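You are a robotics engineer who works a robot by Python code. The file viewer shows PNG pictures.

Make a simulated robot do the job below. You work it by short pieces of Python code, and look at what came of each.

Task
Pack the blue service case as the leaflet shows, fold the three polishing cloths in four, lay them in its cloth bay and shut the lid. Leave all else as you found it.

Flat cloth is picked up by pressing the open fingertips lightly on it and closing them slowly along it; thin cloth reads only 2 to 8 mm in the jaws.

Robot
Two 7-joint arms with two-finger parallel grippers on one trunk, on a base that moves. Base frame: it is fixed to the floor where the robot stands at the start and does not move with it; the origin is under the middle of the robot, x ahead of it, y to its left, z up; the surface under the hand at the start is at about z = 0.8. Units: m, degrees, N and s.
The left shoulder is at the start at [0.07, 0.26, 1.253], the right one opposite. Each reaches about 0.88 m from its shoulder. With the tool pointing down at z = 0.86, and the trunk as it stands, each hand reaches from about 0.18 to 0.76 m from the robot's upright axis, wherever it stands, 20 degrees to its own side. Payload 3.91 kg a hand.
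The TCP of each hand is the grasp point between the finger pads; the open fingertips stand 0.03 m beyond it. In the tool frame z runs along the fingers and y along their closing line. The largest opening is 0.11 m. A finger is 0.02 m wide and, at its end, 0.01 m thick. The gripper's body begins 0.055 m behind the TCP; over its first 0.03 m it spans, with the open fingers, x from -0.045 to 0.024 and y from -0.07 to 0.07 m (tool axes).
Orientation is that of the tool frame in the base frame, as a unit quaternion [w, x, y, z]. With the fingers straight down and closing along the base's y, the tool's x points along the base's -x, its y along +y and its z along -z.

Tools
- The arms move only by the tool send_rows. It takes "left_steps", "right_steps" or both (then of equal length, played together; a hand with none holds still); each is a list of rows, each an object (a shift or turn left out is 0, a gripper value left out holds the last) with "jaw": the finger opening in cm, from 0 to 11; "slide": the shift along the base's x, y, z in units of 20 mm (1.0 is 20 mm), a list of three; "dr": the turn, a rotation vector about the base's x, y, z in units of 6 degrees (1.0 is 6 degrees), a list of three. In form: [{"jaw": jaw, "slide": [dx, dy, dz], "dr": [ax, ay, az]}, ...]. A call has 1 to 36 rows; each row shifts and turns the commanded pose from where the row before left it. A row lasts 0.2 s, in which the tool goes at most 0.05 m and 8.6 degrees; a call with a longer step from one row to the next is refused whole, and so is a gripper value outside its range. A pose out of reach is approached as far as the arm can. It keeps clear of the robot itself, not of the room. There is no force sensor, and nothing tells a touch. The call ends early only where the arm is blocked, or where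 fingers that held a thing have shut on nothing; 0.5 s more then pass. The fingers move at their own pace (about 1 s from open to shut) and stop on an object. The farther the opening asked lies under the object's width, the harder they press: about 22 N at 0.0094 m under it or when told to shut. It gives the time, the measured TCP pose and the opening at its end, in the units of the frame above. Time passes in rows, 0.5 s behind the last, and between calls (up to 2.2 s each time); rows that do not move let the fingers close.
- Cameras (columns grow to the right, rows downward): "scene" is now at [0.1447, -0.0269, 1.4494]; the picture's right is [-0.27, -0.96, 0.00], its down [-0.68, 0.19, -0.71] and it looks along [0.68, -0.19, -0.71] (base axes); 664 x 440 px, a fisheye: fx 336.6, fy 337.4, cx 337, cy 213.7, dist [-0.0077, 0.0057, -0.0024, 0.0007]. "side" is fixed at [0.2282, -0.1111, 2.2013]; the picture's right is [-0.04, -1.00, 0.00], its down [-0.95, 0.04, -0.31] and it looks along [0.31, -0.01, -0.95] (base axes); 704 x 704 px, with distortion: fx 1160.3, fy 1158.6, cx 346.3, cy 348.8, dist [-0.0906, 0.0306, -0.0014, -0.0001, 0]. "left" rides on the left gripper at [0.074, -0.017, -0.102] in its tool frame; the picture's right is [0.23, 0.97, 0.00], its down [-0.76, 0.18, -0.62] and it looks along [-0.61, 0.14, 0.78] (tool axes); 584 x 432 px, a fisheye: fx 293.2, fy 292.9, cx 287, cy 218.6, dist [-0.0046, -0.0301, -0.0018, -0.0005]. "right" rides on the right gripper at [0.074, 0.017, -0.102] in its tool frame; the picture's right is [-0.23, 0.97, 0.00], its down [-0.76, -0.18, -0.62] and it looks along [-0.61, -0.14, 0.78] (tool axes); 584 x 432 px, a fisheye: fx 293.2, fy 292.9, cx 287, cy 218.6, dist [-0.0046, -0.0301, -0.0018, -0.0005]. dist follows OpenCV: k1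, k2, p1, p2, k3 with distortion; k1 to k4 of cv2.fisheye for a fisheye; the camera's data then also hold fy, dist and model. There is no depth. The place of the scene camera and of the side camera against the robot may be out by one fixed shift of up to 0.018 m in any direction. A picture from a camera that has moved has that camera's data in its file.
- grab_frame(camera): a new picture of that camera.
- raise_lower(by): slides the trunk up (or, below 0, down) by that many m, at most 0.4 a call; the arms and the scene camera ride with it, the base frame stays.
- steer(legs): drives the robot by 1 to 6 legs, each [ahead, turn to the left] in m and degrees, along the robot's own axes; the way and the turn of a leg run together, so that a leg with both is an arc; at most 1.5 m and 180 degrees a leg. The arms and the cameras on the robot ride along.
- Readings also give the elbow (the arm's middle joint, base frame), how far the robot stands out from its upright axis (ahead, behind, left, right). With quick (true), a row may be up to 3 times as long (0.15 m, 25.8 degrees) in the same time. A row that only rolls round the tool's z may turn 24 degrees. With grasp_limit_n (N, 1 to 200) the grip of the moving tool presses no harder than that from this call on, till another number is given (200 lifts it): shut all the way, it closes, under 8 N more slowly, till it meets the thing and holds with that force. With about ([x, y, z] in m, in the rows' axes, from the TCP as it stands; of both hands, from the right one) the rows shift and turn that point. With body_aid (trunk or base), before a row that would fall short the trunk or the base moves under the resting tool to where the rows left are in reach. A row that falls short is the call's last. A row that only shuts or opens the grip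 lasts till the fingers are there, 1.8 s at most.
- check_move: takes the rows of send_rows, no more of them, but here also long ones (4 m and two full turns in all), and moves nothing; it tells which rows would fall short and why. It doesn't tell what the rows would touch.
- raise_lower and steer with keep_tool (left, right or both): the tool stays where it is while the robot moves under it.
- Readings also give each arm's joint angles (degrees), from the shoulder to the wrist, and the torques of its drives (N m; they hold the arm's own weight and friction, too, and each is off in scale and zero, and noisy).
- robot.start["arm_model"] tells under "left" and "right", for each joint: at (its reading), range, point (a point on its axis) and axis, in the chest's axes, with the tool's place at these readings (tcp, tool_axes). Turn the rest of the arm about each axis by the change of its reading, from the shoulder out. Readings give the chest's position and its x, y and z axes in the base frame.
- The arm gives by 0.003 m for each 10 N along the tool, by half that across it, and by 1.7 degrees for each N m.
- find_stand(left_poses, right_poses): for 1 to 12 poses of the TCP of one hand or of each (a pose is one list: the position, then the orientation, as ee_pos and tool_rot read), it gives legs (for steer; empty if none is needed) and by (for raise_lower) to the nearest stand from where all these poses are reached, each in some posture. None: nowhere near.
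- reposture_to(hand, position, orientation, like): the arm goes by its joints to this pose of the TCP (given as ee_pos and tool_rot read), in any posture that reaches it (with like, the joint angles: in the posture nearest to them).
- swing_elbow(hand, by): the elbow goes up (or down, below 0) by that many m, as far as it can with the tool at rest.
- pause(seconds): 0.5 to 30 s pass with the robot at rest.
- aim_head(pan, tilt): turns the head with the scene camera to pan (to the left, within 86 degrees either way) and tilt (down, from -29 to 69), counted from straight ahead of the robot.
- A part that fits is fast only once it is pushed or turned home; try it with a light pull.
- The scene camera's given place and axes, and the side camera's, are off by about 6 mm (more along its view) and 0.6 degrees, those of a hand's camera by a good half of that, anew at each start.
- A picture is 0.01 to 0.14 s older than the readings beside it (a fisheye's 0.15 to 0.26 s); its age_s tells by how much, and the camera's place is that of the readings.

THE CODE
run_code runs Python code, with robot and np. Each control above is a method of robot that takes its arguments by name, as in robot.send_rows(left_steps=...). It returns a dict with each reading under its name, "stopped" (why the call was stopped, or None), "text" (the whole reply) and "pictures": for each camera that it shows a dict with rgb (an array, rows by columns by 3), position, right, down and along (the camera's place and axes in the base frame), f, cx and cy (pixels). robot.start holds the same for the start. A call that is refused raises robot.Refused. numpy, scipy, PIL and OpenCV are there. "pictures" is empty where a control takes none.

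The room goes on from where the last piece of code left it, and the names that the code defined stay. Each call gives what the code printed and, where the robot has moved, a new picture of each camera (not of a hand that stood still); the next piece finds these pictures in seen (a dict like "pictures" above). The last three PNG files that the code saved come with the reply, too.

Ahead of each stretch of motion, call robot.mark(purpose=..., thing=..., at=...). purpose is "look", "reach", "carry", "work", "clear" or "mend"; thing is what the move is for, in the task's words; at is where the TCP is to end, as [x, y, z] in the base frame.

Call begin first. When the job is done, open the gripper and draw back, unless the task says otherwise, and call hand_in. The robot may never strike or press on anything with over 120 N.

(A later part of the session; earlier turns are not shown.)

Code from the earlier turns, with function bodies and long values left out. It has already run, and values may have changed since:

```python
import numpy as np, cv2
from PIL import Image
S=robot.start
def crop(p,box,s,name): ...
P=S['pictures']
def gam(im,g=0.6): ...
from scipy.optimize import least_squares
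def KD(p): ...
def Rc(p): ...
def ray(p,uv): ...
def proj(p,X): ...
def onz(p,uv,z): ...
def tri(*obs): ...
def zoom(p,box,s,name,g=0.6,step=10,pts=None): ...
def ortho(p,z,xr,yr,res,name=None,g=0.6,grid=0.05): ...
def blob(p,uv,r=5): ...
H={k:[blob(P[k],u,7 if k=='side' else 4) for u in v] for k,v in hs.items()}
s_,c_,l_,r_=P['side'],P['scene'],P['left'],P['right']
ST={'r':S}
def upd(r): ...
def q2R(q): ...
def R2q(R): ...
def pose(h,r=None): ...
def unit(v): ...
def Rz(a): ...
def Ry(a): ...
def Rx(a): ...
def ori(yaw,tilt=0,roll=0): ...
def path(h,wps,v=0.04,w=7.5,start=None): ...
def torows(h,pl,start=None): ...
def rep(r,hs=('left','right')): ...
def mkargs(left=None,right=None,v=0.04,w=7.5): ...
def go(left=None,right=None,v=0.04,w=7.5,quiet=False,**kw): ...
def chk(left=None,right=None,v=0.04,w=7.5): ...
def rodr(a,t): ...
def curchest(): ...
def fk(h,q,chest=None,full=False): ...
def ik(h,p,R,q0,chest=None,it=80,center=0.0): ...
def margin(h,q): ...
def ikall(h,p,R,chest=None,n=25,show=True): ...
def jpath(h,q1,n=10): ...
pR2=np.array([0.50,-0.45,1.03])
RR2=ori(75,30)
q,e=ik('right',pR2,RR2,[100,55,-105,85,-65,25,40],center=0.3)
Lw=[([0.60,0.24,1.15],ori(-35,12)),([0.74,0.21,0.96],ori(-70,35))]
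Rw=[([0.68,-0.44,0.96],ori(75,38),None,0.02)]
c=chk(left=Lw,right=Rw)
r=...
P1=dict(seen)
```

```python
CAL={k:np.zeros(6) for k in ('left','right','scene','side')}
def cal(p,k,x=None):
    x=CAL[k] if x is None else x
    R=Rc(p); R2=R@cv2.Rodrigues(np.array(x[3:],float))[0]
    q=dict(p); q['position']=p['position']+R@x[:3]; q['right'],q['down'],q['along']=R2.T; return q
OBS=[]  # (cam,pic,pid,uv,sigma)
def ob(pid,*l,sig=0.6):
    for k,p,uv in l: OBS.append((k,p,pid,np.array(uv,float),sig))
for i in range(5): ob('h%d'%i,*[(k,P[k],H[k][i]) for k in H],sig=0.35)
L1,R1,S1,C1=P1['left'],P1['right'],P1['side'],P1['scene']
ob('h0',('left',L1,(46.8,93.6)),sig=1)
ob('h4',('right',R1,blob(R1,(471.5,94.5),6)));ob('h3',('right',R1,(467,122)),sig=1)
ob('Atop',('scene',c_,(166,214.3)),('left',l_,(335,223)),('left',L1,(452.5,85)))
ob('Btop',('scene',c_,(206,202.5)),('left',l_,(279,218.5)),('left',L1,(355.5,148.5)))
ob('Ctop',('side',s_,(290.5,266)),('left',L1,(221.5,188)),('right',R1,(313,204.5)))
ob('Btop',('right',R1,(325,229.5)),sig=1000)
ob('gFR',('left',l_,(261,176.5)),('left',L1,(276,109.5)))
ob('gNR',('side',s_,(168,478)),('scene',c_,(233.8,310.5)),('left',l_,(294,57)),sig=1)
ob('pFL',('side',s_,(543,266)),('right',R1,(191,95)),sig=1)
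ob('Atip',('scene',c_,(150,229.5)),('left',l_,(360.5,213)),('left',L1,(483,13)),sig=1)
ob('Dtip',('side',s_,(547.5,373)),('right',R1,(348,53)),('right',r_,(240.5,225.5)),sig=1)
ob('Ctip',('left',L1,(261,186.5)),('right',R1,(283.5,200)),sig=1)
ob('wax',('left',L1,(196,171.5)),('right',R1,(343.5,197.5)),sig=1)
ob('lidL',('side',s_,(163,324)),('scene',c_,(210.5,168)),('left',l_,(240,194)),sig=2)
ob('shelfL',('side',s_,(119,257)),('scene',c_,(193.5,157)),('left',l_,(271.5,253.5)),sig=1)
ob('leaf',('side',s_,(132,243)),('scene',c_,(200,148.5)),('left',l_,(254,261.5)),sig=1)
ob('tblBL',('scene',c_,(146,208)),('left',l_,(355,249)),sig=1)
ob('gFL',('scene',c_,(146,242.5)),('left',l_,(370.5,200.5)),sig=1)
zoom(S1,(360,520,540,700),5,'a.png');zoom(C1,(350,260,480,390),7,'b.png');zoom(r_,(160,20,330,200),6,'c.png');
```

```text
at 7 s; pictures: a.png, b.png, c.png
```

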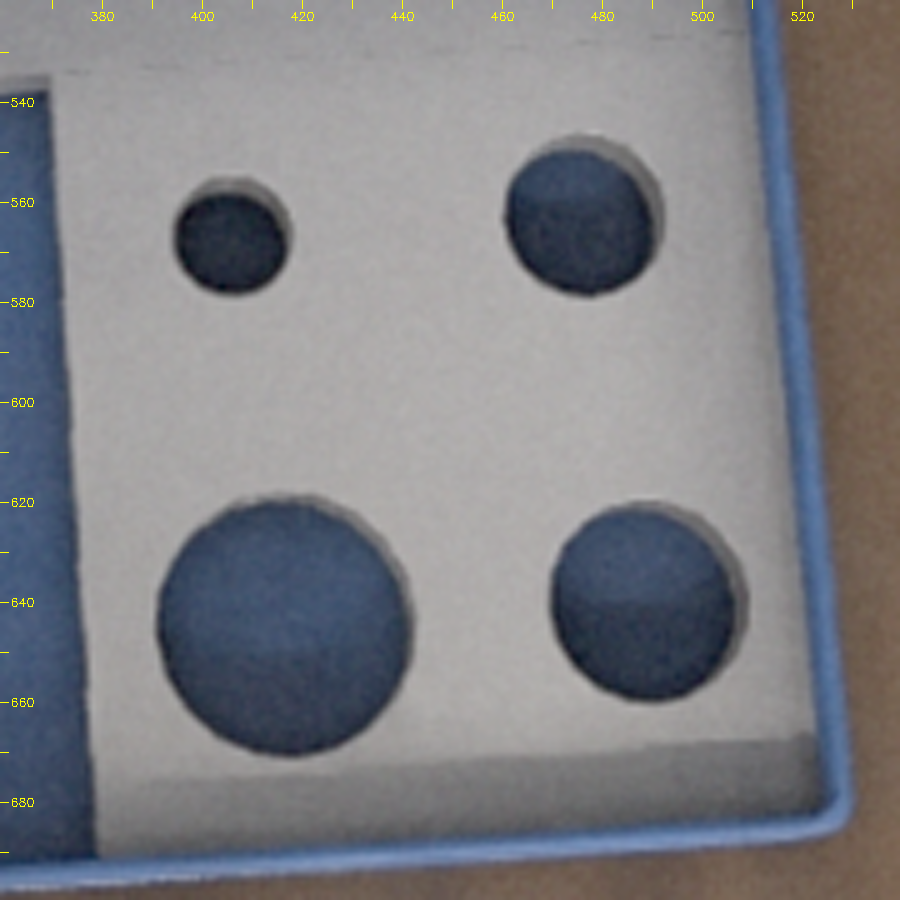

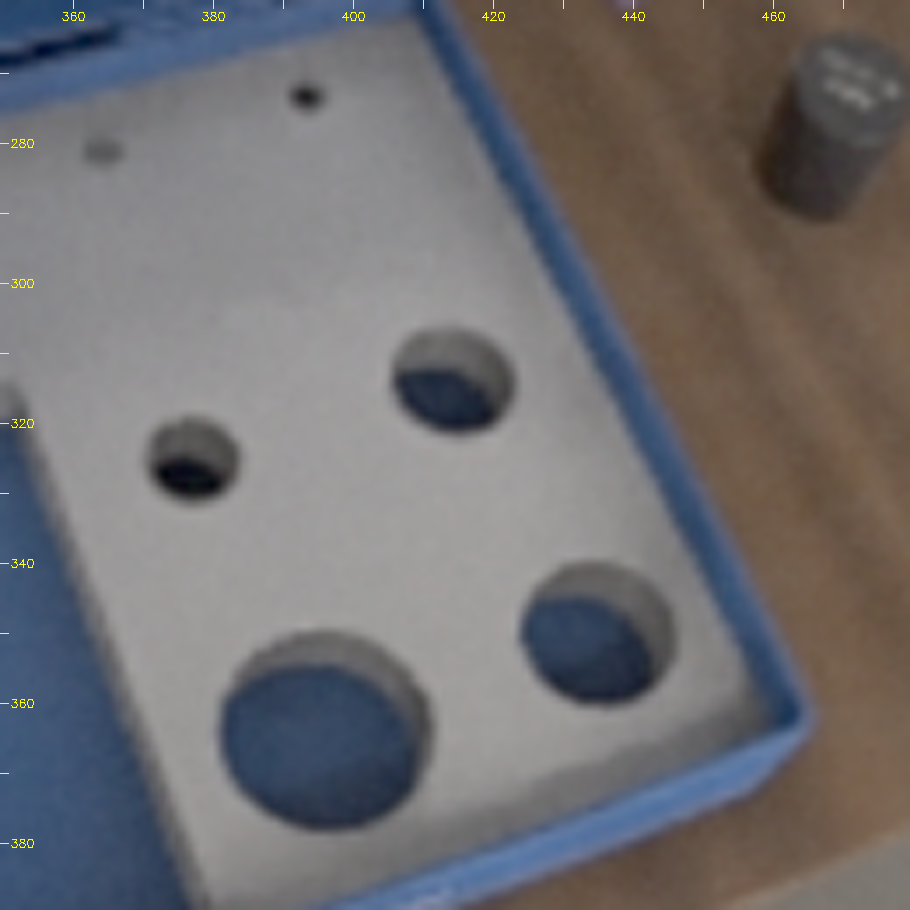

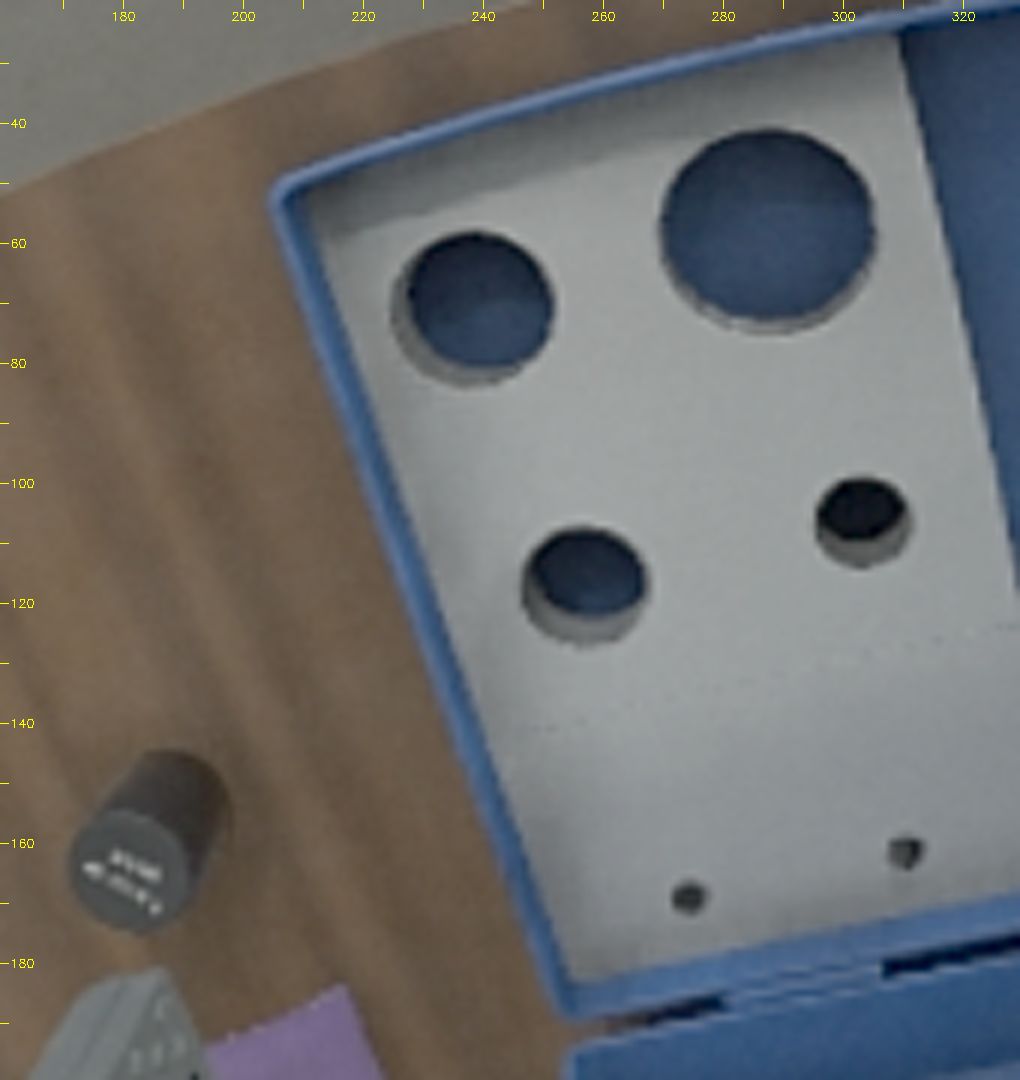

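```python
def z2(box,s,x,y): return (box[0]+x/s-.5,box[1]+y/s-.5)
a=lambda x,y:z2((360,520),5,x,y); b=lambda x,y:z2((350,260),7,x,y); c=lambda x,y:z2((160,20),6,x,y)
ob('pOil',('side',S1,a(233,236)),('scene',C1,b(194,460)),('right',r_,c(864,522)),sig=0.4)
ob('pCln',('side',S1,a(584,215)),('scene',C1,b(453,380)),('right',r_,c(586,586)),sig=0.4)
ob('pWax',('side',S1,a(286,626)),('scene',C1,b(327,730)),('right',r_,c(769,231)),sig=0.4)
ob('pPnt',('side',S1,a(650,602)),('scene',C1,b(599,634)),('right',r_,c(473,308)),sig=0.4)
ob('paint',('side',S1,(613,514)),('scene',C1,b(851,85)),('right',r_,c(133,872)),sig=0.7)
ob('caseNR',('side',S1,a(843,822)),('scene',C1,b(808,722)),('right',r_,c(279,191)),sig=1)
ob('pNL',('side',S1,(569,455.5)),('right',r_,c(345,984)),sig=1)
OBS[:]=[o for o in OBS if o[4]<100]
PTS={}
def bundle(extra=None,verbose=True):
    ids=sorted({o[2] for o in OBS}); cams=['left','right','scene','side']
    for i in ids:
        if i not in PTS: PTS[i]=tri(*[(cal(o[1],o[0]),o[3]) for o in OBS if o[2]==i])[0]
    groups={}
    for o in OBS: groups.setdefault((o[0],id(o[1])),[]).append(o)
    pri={'left':[.0025]*3+[.005]*3,'right':[.0025]*3+[.005]*3,'scene':[.009]*3+[.009]*3,'side':[.009]*3+[.009]*3}
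    def f(x):
        res=[]; X=x[24:].reshape(-1,3)
        for (k,_),os in groups.items():
            j=cams.index(k); pc=cal(os[0][1],k,x[6*j:6*j+6])
            uv=proj(pc,X[[ids.index(o[2]) for o in os]])
            res.append(((uv-np.array([o[3] for o in os]))/np.array([o[4] for o in os])[:,None]).ravel())
        for j,k in enumerate(cams): res.append(x[6*j:6*j+6]/pri[k])
        if extra: res.append(extra(dict(zip(ids,X))))
        return np.concatenate(res)
    x0=np.r_[np.concatenate([CAL[k] for k in cams]),np.concatenate([PTS[i] for i in ids])]
    s=least_squares(f,x0,loss='soft_l1',x_scale=0.001)
    cov=np.linalg.inv(s.jac.T@s.jac); sd=np.sqrt(np.diag(cov))
    for j,k in enumerate(cams): CAL[k]=s.x[6*j:6*j+6]; print(k,(CAL[k][:3]*1000).round(1),np.degrees(CAL[k][3:]).round(2),'sd',(sd[6*j:6*j+3]*1000).round(1),np.degrees(sd[6*j+3:6*j+6]).round(2))
    for n,i in enumerate(ids):
        PTS[i]=s.x[24+3*n:27+3*n]
        if verbose: print(i,PTS[i],(sd[24+3*n:27+3*n]*1000).round(1),[(o[0][:2],(proj(cal(o[1],o[0]),PTS[i])-o[3]).round(1).tolist()) for o in OBS if o[2]==i and np.abs(proj(cal(o[1],o[0]),PTS[i])-o[3]).max()>0.9])
def ex(X):
    z=[X[k][2] for k in ('h0','h1','h2','h3','h4','pOil','pCln','pWax','pPnt')]
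    t=[X[k][2] for k in ('Atop','Btop','Ctop')]; g=[X[k][2] for k in ('gFR','gNR','gFL','pFL','pNL','tblBL')]
    return np.r_[(z-np.mean(z))/0.0005,(t-np.mean(t))/0.0005,(g-np.mean(g))/0.0015]
bundle(ex)
```

```text
left [-1.5 -2.9 -0.5] [-0.19  0.38  0.27] sd [1.7 2.1 1.7] [0.17 0.22 0.19]
right [ 0.2  0.  -1.1] [-0.07  0.13 -0.12] sd [1.7 1.9 2.1] [0.17 0.18 0.2 ]
scene [2.6 6.8 6.1] [-0.09  0.04 -0.39] sd [3.1 4.1 2.9] [0.3  0.24 0.18]
side [ 3.2 -0.4 12.8] [-0.24 -0.04  0.33] sd [6.1 6.8 5.1] [0.28 0.25 0.21]
Atip [0.8031 0.3098 0.8289] [3.5 1.8 4.1] []
Atop [0.8284 0.2564 0.8498] [1.8 1.7 1.6] [('le', [0.2, 1.1])]
Btop [0.8416 0.1386 0.8499] [1.4 1.7 1.6] []
Ctip [ 0.8391 -0.0679  0.8277] [1.6 3.  2. ] []
Ctop [ 0.7804 -0.0659  0.85  ] [1.3 1.3 1.5] [('le', [1.3, 0.0]), ('ri', [1.5, -0.2])]
Dtip [ 0.6348 -0.3758  0.8276] [1.4 1.8 2. ] []
caseNR [ 0.2655 -0.3167  0.8474] [2.2 2.5 6.8] []
gFL [0.7801 0.3297 0.8064] [3.2 3.  2.6] []
gFR [0.7765 0.0863 0.806 ] [1.2 1.7 1.9] []
gNR [0.5277 0.0932 0.8059] [1.7 1.4 2.7] [('sc', [-0.3, -1.1])]
h0 [0.5102 0.0116 0.8307] [1.1 0.8 1.7] [('le', [1.0, 1.1])]
h1 [ 0.5112 -0.0581  0.8307] [1.1 0.8 1.8] []
h2 [ 0.5123 -0.1273  0.8306] [1.1 0.9 1.8] []
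h3 [ 0.5131 -0.1967  0.8308] [1.2 1.  1.7] [('ri', [-1.3, 0.0])]
h4 [ 0.514  -0.2661  0.8306] [1.2 1.2 1.7] []
leaf [0.7118 0.086  1.0975] [2.9 1.5 3.3] [('si', [1.0, 0.1])]
lidL [0.6187 0.0573 1.1082] [4.3 2.4 7. ] [('si', [-4.4, 0.2]), ('sc', [1.1, 1.6]), ('le', [-1.9, 0.4])]
pCln [ 0.406  -0.2705  0.8306] [1.5 1.4 1.8] []
pFL [ 0.7828 -0.387   0.8076] [2.1 2.3 2.3] []
pNL [ 0.5335 -0.3966  0.8061] [2.1 2.  2.6] [('ri', [0.1, 1.0])]
pOil [ 0.4049 -0.1885  0.8306] [1.4 1.2 1.8] []
pPnt [ 0.3167 -0.279   0.8306] [1.7 1.6 1.8] []
pWax [ 0.3153 -0.1956  0.8307] [1.6 1.4 1.8] []
paint [ 0.453  -0.4332  0.8459] [2.1 2.3 4.1] []
shelfL [0.7005 0.1019 1.0903] [3.  1.5 3.8] [('sc', [-0.9, -0.4])]
tblBL [0.9272 0.3508 0.8063] [4.2 3.5 2.6] []
wax [ 0.7324 -0.0455  0.8461] [1.8 4.9 2.3] [('ri', [-1.4, 0.8])]
at 7 s; pictures: none, as the robot has not moved
```

```python
Lc,Rc1,Sc,Cc=cal(L1,'left'),cal(R1,'right'),cal(S1,'side'),cal(C1,'scene')
zl=lambda x,y:z2((260,0),5,x,y); zr=lambda x,y:z2((190,30),4.5,x,y); za=lambda x,y:z2((40,60),5,x,y)
zt=0.85; zm=0.827
print('A hub',[onz(Lc,zl(*u),zt) for u in [(861,430),(1071,422),(965,352),(965,502)]])
print('A rim',[onz(Lc,zl(*u),zt) for u in [(796,430),(1124,410),(960,535),(955,305)]])
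print('A stem',[onz(Lc,zl(*u),zm) for u in [(1096,38),(1147,92),(998,105),(1050,160),(972,92),(1057,186)]])
print('D hub',[onz(Rc1,zr(*u),zt) for u in [(517,385),(672,368),(595,377)]])
print('D stem',[onz(Rc1,zr(*u),zm) for u in [(698,85),(733,118),(612,143),(650,182),(590,147),(640,203)]])
print('E hub',onz(Rc1,zr(555,633),zt),'stem',[onz(Rc1,zr(*u),zm) for u in [(671,466),(598,503)]])
print('C stem',onz(Lc,za(1110,635),zm),onz(Lc,za(1055,600),zm),onz(Rc1,zr(423,767),zm))
print('cleaner base',[onz(Lc,za(*u),0.804) for u in [(380,222),(503,262),(440,205)]],'top',tri((Lc,za(330,540)),(Rc1,zr(975,795))))
print('oil base',[onz(Rc1,zr(*u),0.804) for u in [(835,515),(870,495)]],[onz(Lc,za(*u),0.804) for u in [(508,448),(470,422)]],'shoulder',tri((Lc,za(415,590)),(Rc1,zr(895,660))))
print('wax top',[onz(Lc,za(*u),0.846) for u in [(692,540),(868,578),(790,605)]])
print('posts',onz(Lc,za(1238,338),0.804),onz(Lc,za(1197,375),0.804),onz(Lc,za(835,708),0.804),onz(Lc,za(1100,785),0.804),onz(Rc1,zr(122,457),0.804),onz(Rc1,zr(163,483),0.804),onz(Rc1,zr(595,808),0.804))
print('wall',onz(Lc,zl(565,828),0.804),onz(Lc,zl(1290,515),0.804))
print('lid hinge R',tri((Rc1,zr(1222,297)),(Sc,(507,441))), 'lid back bottom R',onz(Rc1,zr(987,303),0.835))
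print('lid top R rim',tri((Sc,(531,306)),(Cc,(413,136))),'back',tri((Sc,(527,267)),(Cc,(409,127.5))))
print('shelf R',tri((Sc,(560,235)),(Cc,(411,118))))
zoom(C1,(200,100,430,300),5,'a.png');
ortho(Sc,0.831,(0.24,0.60),(-0.36,0.10),0.0004,'b.png',grid=0.02);
```

```text
A hub [array([0.8195, 0.2438, 0.85  ]), array([0.8367, 0.2707, 0.85  ]), array([0.8159, 0.2651, 0.85  ]), array([0.8421, 0.2475, 0.85  ])]
A rim [array([0.8135, 0.2363, 0.85  ]), array([0.839 , 0.2791, 0.85  ]), array([0.8483, 0.2426, 0.85  ]), array([0.8079, 0.2689, 0.85  ])]
A stem [array([0.7988, 0.31  , 0.827 ]), array([0.8102, 0.3113, 0.827 ]), array([0.8007, 0.2899, 0.827 ]), array([0.8128, 0.2906, 0.827 ]), array([0.7969, 0.2881, 0.827 ]), array([0.8174, 0.2887, 0.827 ])]
D hub [array([ 0.6905, -0.3421,  0.85  ]), array([ 0.6617, -0.3302,  0.85  ]), array([ 0.6763, -0.3358,  0.85  ])]
D stem [array([ 0.6361, -0.3814,  0.827 ]), array([ 0.6325, -0.3701,  0.827 ]), array([ 0.6547, -0.374 ,  0.827 ]), array([ 0.6518, -0.36  ,  0.827 ]), array([ 0.6587, -0.3749,  0.827 ]), array([ 0.6555, -0.3549,  0.827 ])]
E hub [ 0.7284 -0.2174  0.85  ] stem [array([ 0.6795, -0.2493,  0.827 ]), array([ 0.7026, -0.2417,  0.827 ])]
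C stem [ 0.8411 -0.0698  0.827 ] [ 0.817  -0.0583  0.827 ] [ 0.8384 -0.068   0.827 ]
cleaner base [array([ 0.6001, -0.0145,  0.804 ]), array([ 0.6359, -0.0159,  0.804 ]), array([0.6167, 0.0014, 0.804 ])] top (array([ 0.6204, -0.0235,  0.8841]), [array([ 1.1, -0.1]), array([0.8, 0.1])])
oil base [array([ 0.6451, -0.1419,  0.804 ]), array([ 0.6315, -0.1498,  0.804 ])] [array([ 0.6469, -0.1263,  0.804 ]), array([ 0.6329, -0.1157,  0.804 ])] shoulder (array([ 0.6355, -0.1309,  0.856 ]), [array([1.9, 0.3]), array([ 2.1, -0.2])])
wax top [array([ 0.7089, -0.0526,  0.846 ]), array([ 0.7568, -0.0411,  0.846 ]), array([ 0.7437, -0.0773,  0.846 ])]
posts [0.8041 0.0631 0.804 ] [0.8047 0.0428 0.804 ] [ 0.8087 -0.2897  0.804 ] [ 0.9404 -0.2902  0.804 ] [ 0.8077 -0.3107  0.804 ] [ 0.8075 -0.2923  0.804 ] [0.8285 0.1476 0.804 ]
wall [0.9374 0.069  0.804 ] [0.9358 0.2865 0.804 ]
lid hinge R (array([ 0.5444, -0.3143,  0.8571]), [array([ 0.5, -0.3]), array([-0.2, -0.5])]) lid back bottom R [ 0.5924 -0.2968  0.835 ]
lid top R rim (array([ 0.6208, -0.313 ,  1.109 ]), [array([0.7, 0.4]), array([-0.4, -0.1])]) back (array([ 0.6612, -0.3183,  1.1051]), [array([5.6, 2.9]), array([-3.1, -0.7])])
shelf R (array([ 0.7007, -0.3505,  1.1002]), [array([-0.6, -0.3]), array([0.3, 0.1])])
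at 7 s; pictures: a.png, b.png
```

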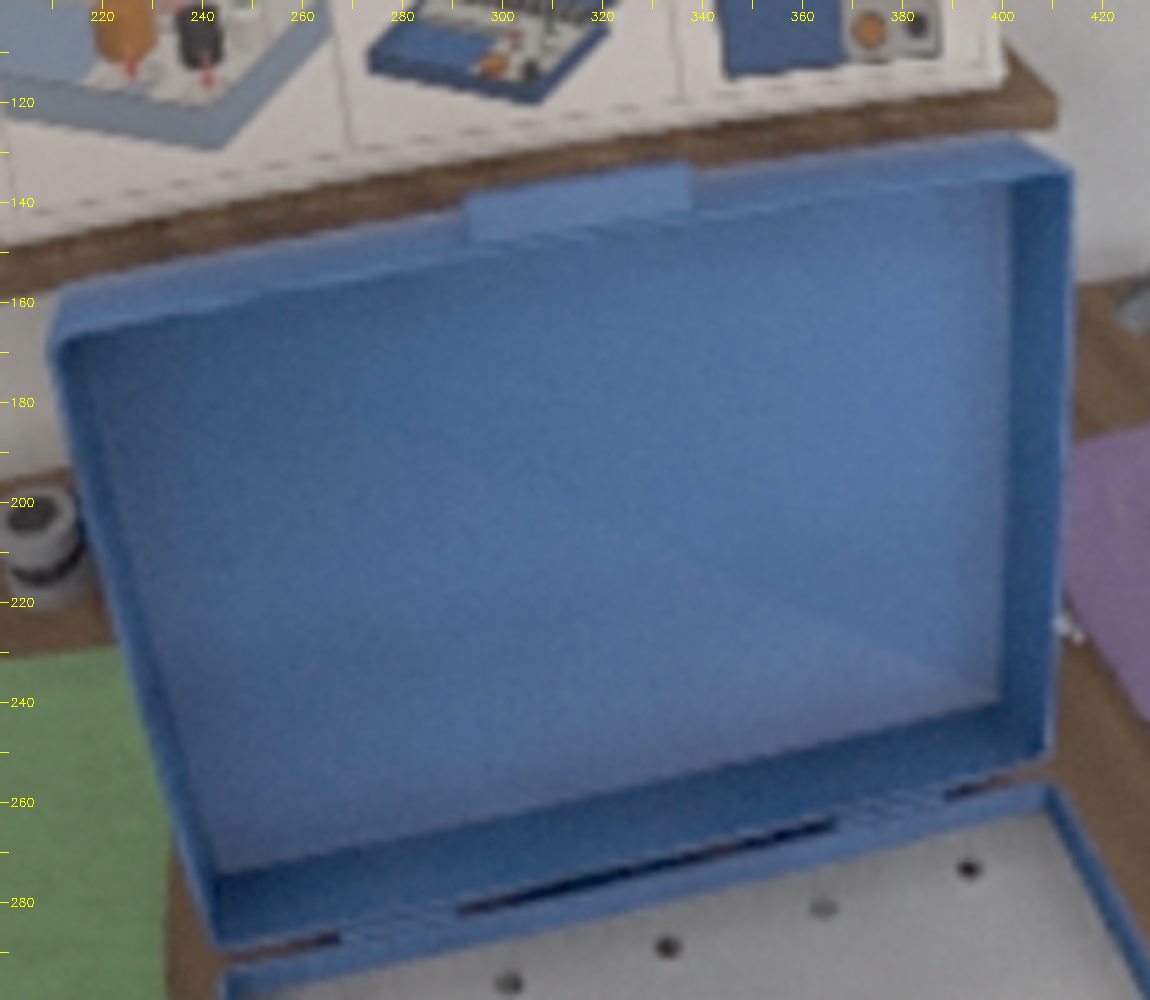

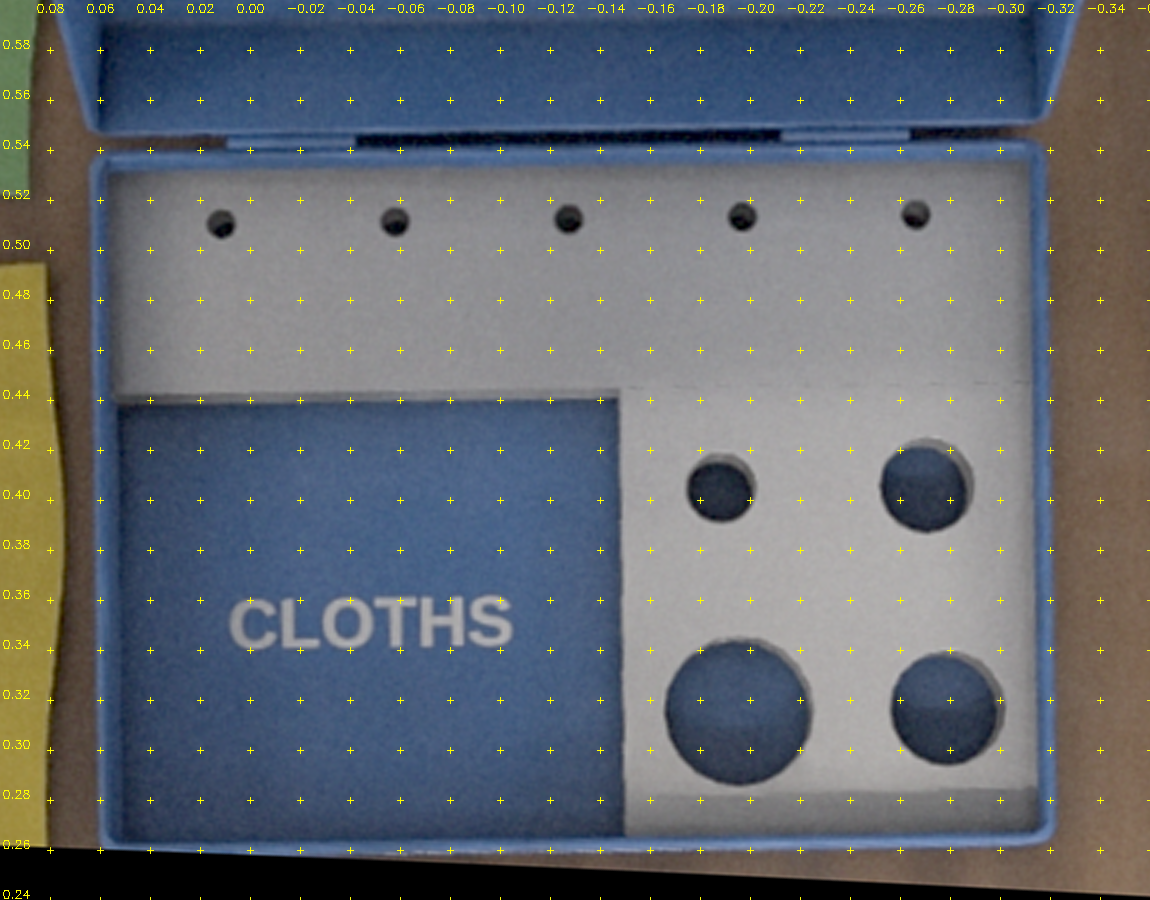

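```python
print('wax base',[onz(Lc,za(*u),0.803) for u in [(700,405),(895,440),(790,360)]],[onz(Rc1,zr(*u),0.803) for u in [(690,632),(738,645)]])
print('C base',[onz(Lc,za(*u),0.803) for u in [(940,455),(1026,510)]])
def drawarm(p,h,r,box,s,name):
    q=r[h+'_joint angles']; ch=(np.array(r['chest position']),np.array(r['chest axes']).T)
    tp,R,pts,ax=fk(h,q,ch,True); im=zoom(p,box,s,name,g=0.45)
    def P2(X): u=proj(p,X); return (int((u[0]-box[0]+.5)*s),int((u[1]-box[1]+.5)*s))
    for X,rad in [(pts[6],.05),(pts[5],.065),(pts[4],.065),(pts[3],.07),((pts[3]+pts[4])/2,.055)]:
        cv2.circle(im,P2(X),int(rad/np.linalg.norm(X-p['position'])*p['f']*s),(255,0,0),1)
    sg=-1 if h=='left' else 1
    cv2.circle(im,P2(tp+R@[.074,sg*.017,-.102]),int(.022/np.linalg.norm(tp-p['position'])*p['f']*s),(0,255,0),1)
    import itertools
    cs=list(itertools.product([-.045,.024],[-.07,.07],[-.055,-.085]))
    for a_,b_ in itertools.combinations(cs,2):
        if sum(np.array(a_)!=np.array(b_))==1: cv2.line(im,P2(tp+R@a_),P2(tp+R@b_),(0,255,255),1)
    for y in (-1,1):
        cs=list(itertools.product([-.01,.01],[y*r[h+'_finger_gap']/2,y*(r[h+'_finger_gap']/2+.01)],[.03,-.04]))
        for a_,b_ in itertools.combinations(cs,2):
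            if sum(np.array(a_)!=np.array(b_))==1: cv2.line(im,P2(tp+R@a_),P2(tp+R@b_),(255,0,255),1)
    Image.fromarray(im).save(name)
drawarm(cal(c_,'scene'),'right',S,(340,0,664,270),4,'a.png')
drawarm(cal(s_,'side'),'right',S,(340,470,704,704),3.5,'b.png')
drawarm(Cc,'left',ST['r'],(0,110,220,260),6,'c.png')
```

```text
wax base [array([ 0.7003, -0.0599,  0.803 ]), array([ 0.755 , -0.0424,  0.803 ]), array([ 0.7171, -0.0196,  0.803 ])] [array([ 0.7155, -0.0711,  0.803 ]), array([ 0.7018, -0.0427,  0.803 ])]
C base [array([ 0.7686, -0.042 ,  0.803 ]), array([ 0.8018, -0.0563,  0.803 ])]
at 7 s; pictures: a.png, b.png, c.png
```

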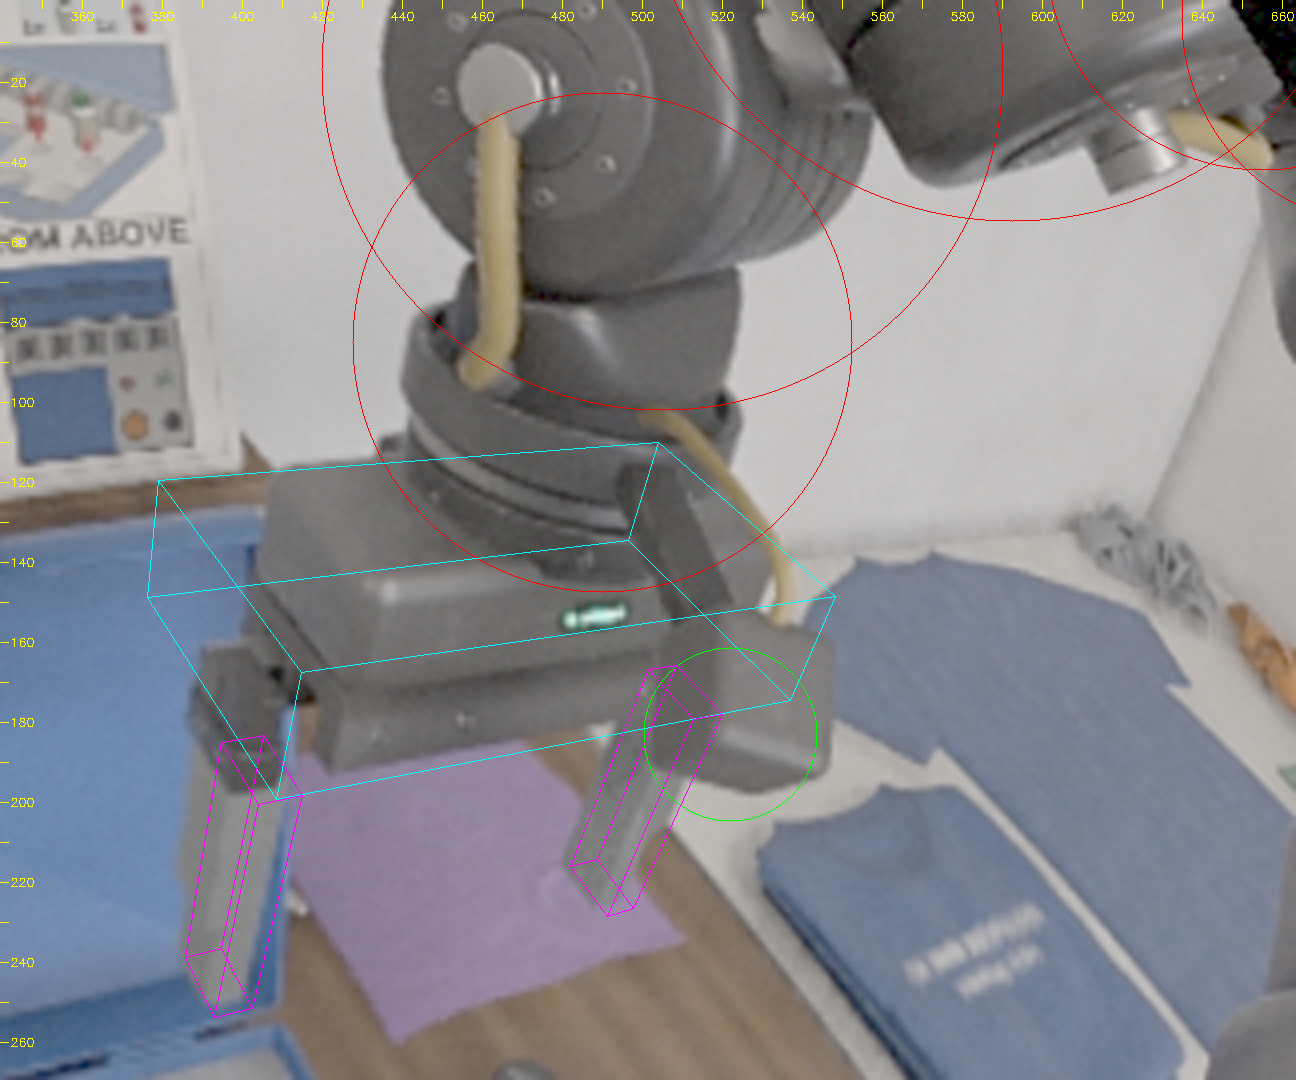

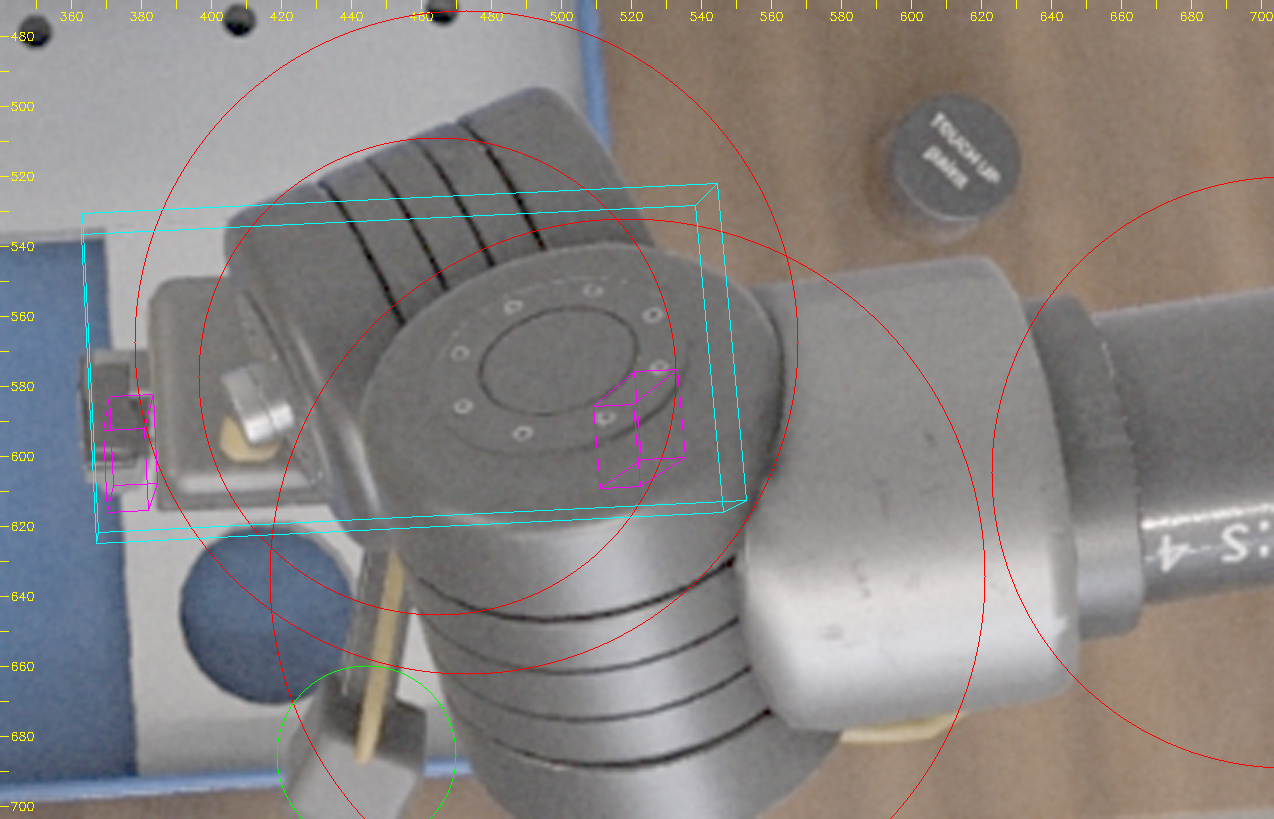

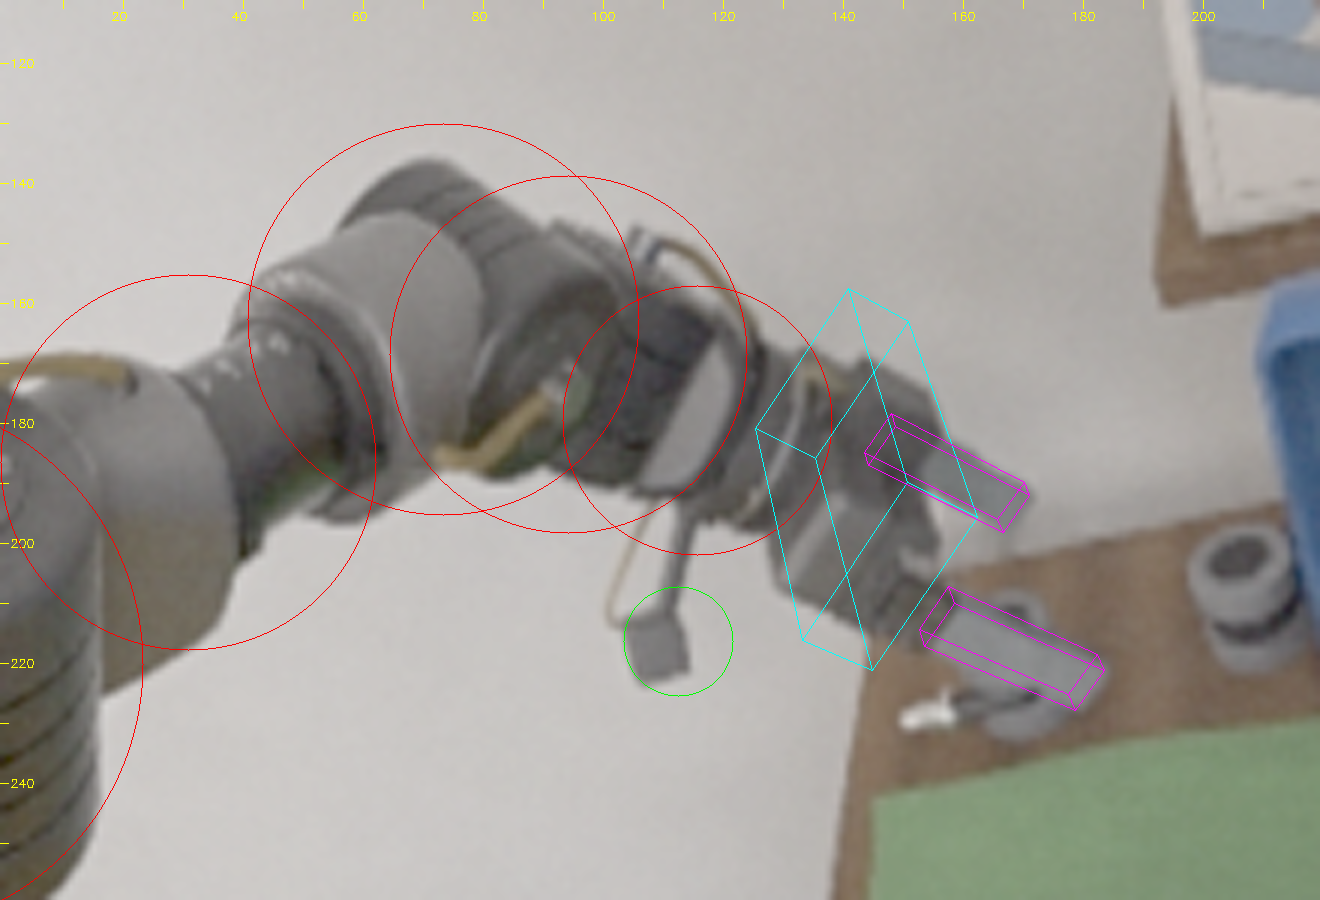

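```python
import itertools
ZT=0.803
CM=dict(r=.025,w=.0235,g=.0075,l=.0195,s0=.033,s1=.054,rs=.0055,rc=.0095,rh=.008)
def casF(az): s=np.array([np.cos(np.radians(az)),np.sin(np.radians(az)),0]); u=np.array([0,0,1.]); return np.c_[s,np.cross(u,s),u]
def circ(c,a,b,r,n=48): t=np.linspace(0,2*np.pi,n+1)[:,None]; return c+r*(np.cos(t)*a+np.sin(t)*b)
def cylsil(p,c0,c1,r):
    a=unit(c1-c0); d=p['position']-c0; d=d-a*(d@a); D=np.linalg.norm(d); e=d/D; f=np.cross(a,e); k=r/D
    return [np.array([c0+r*(k*e+sg*np.sqrt(1-k*k)*f)+(c1-c0)*t for t in np.linspace(0,1,8)]) for sg in (1,-1)]
def caswire(p,c,F,m=None):
    m=m or CM; s,l,u=F.T; L=[]
    for z in (m['w'],m['g'],-m['g'],-m['w']): L.append(circ(c+u*z,s,l,m['r']))
    L.append(circ(c+u*m['w'],s,l,.0158))
    b=c+l*m['l']
    L+=[circ(b+s*m['s0'],l,u,m['rc']),circ(b+s*m['s1'],l,u,m['rs'])]+cylsil(p,b+s*m['s0'],b+s*m['s1'],m['rs'])+cylsil(p,b,b+s*m['s0'],m['rh'])
    return L
def overlay(p,box,s,name,lines,g=0.5,col=(255,0,0)):
    box=(max(0,int(box[0])),max(0,int(box[1])),int(box[2]),int(box[3]))
    im=zoom(p,box,s,name,g=g)
    for L in lines:
        uv=((proj(p,L)-box[:2]+.5)*s*16).astype(np.int32)
        cv2.polylines(im,[uv],False,col,1,cv2.LINE_AA,4)
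    Image.fromarray(im).save(name); return im
def around(p,X,r): u=proj(p,X); return (int(u[0]-r),int(u[1]-r),int(u[0]+r),int(u[1]+r))
l0=cal(l_,'left')
tb=onz(l0,(261,228),0.827); print('B tip',tb,np.degrees(np.arctan2(*(tb-PTS['Btop'])[1::-1]))-19.8)
CAS={'A':(np.array([.8284,.2564,.8265]),95),'B':(np.array([.8416,.1386,.8265]),-49),'C':(np.array([.7804,-.0659,.8265]),-22),'D':(np.array([.6763,-.3358,.8265]),204),'E':(np.array([.7284,-.2174,.8265]),195)}
def allw(p): return sum([caswire(p,c,casF(a)) for c,a in CAS.values()],[])
overlay(Lc,(310,0,510,180),6,'a.png',allw(Lc));overlay(Rc1,(260,35,380,220),6,'b.png',allw(Rc1));overlay(l0,(245,185,375,245),9,'c.png',allw(l0));
```

```text
B tip [0.8931 0.1085 0.827 ] -50.15522458666558
at 7 s; pictures: a.png, b.png, c.png
```

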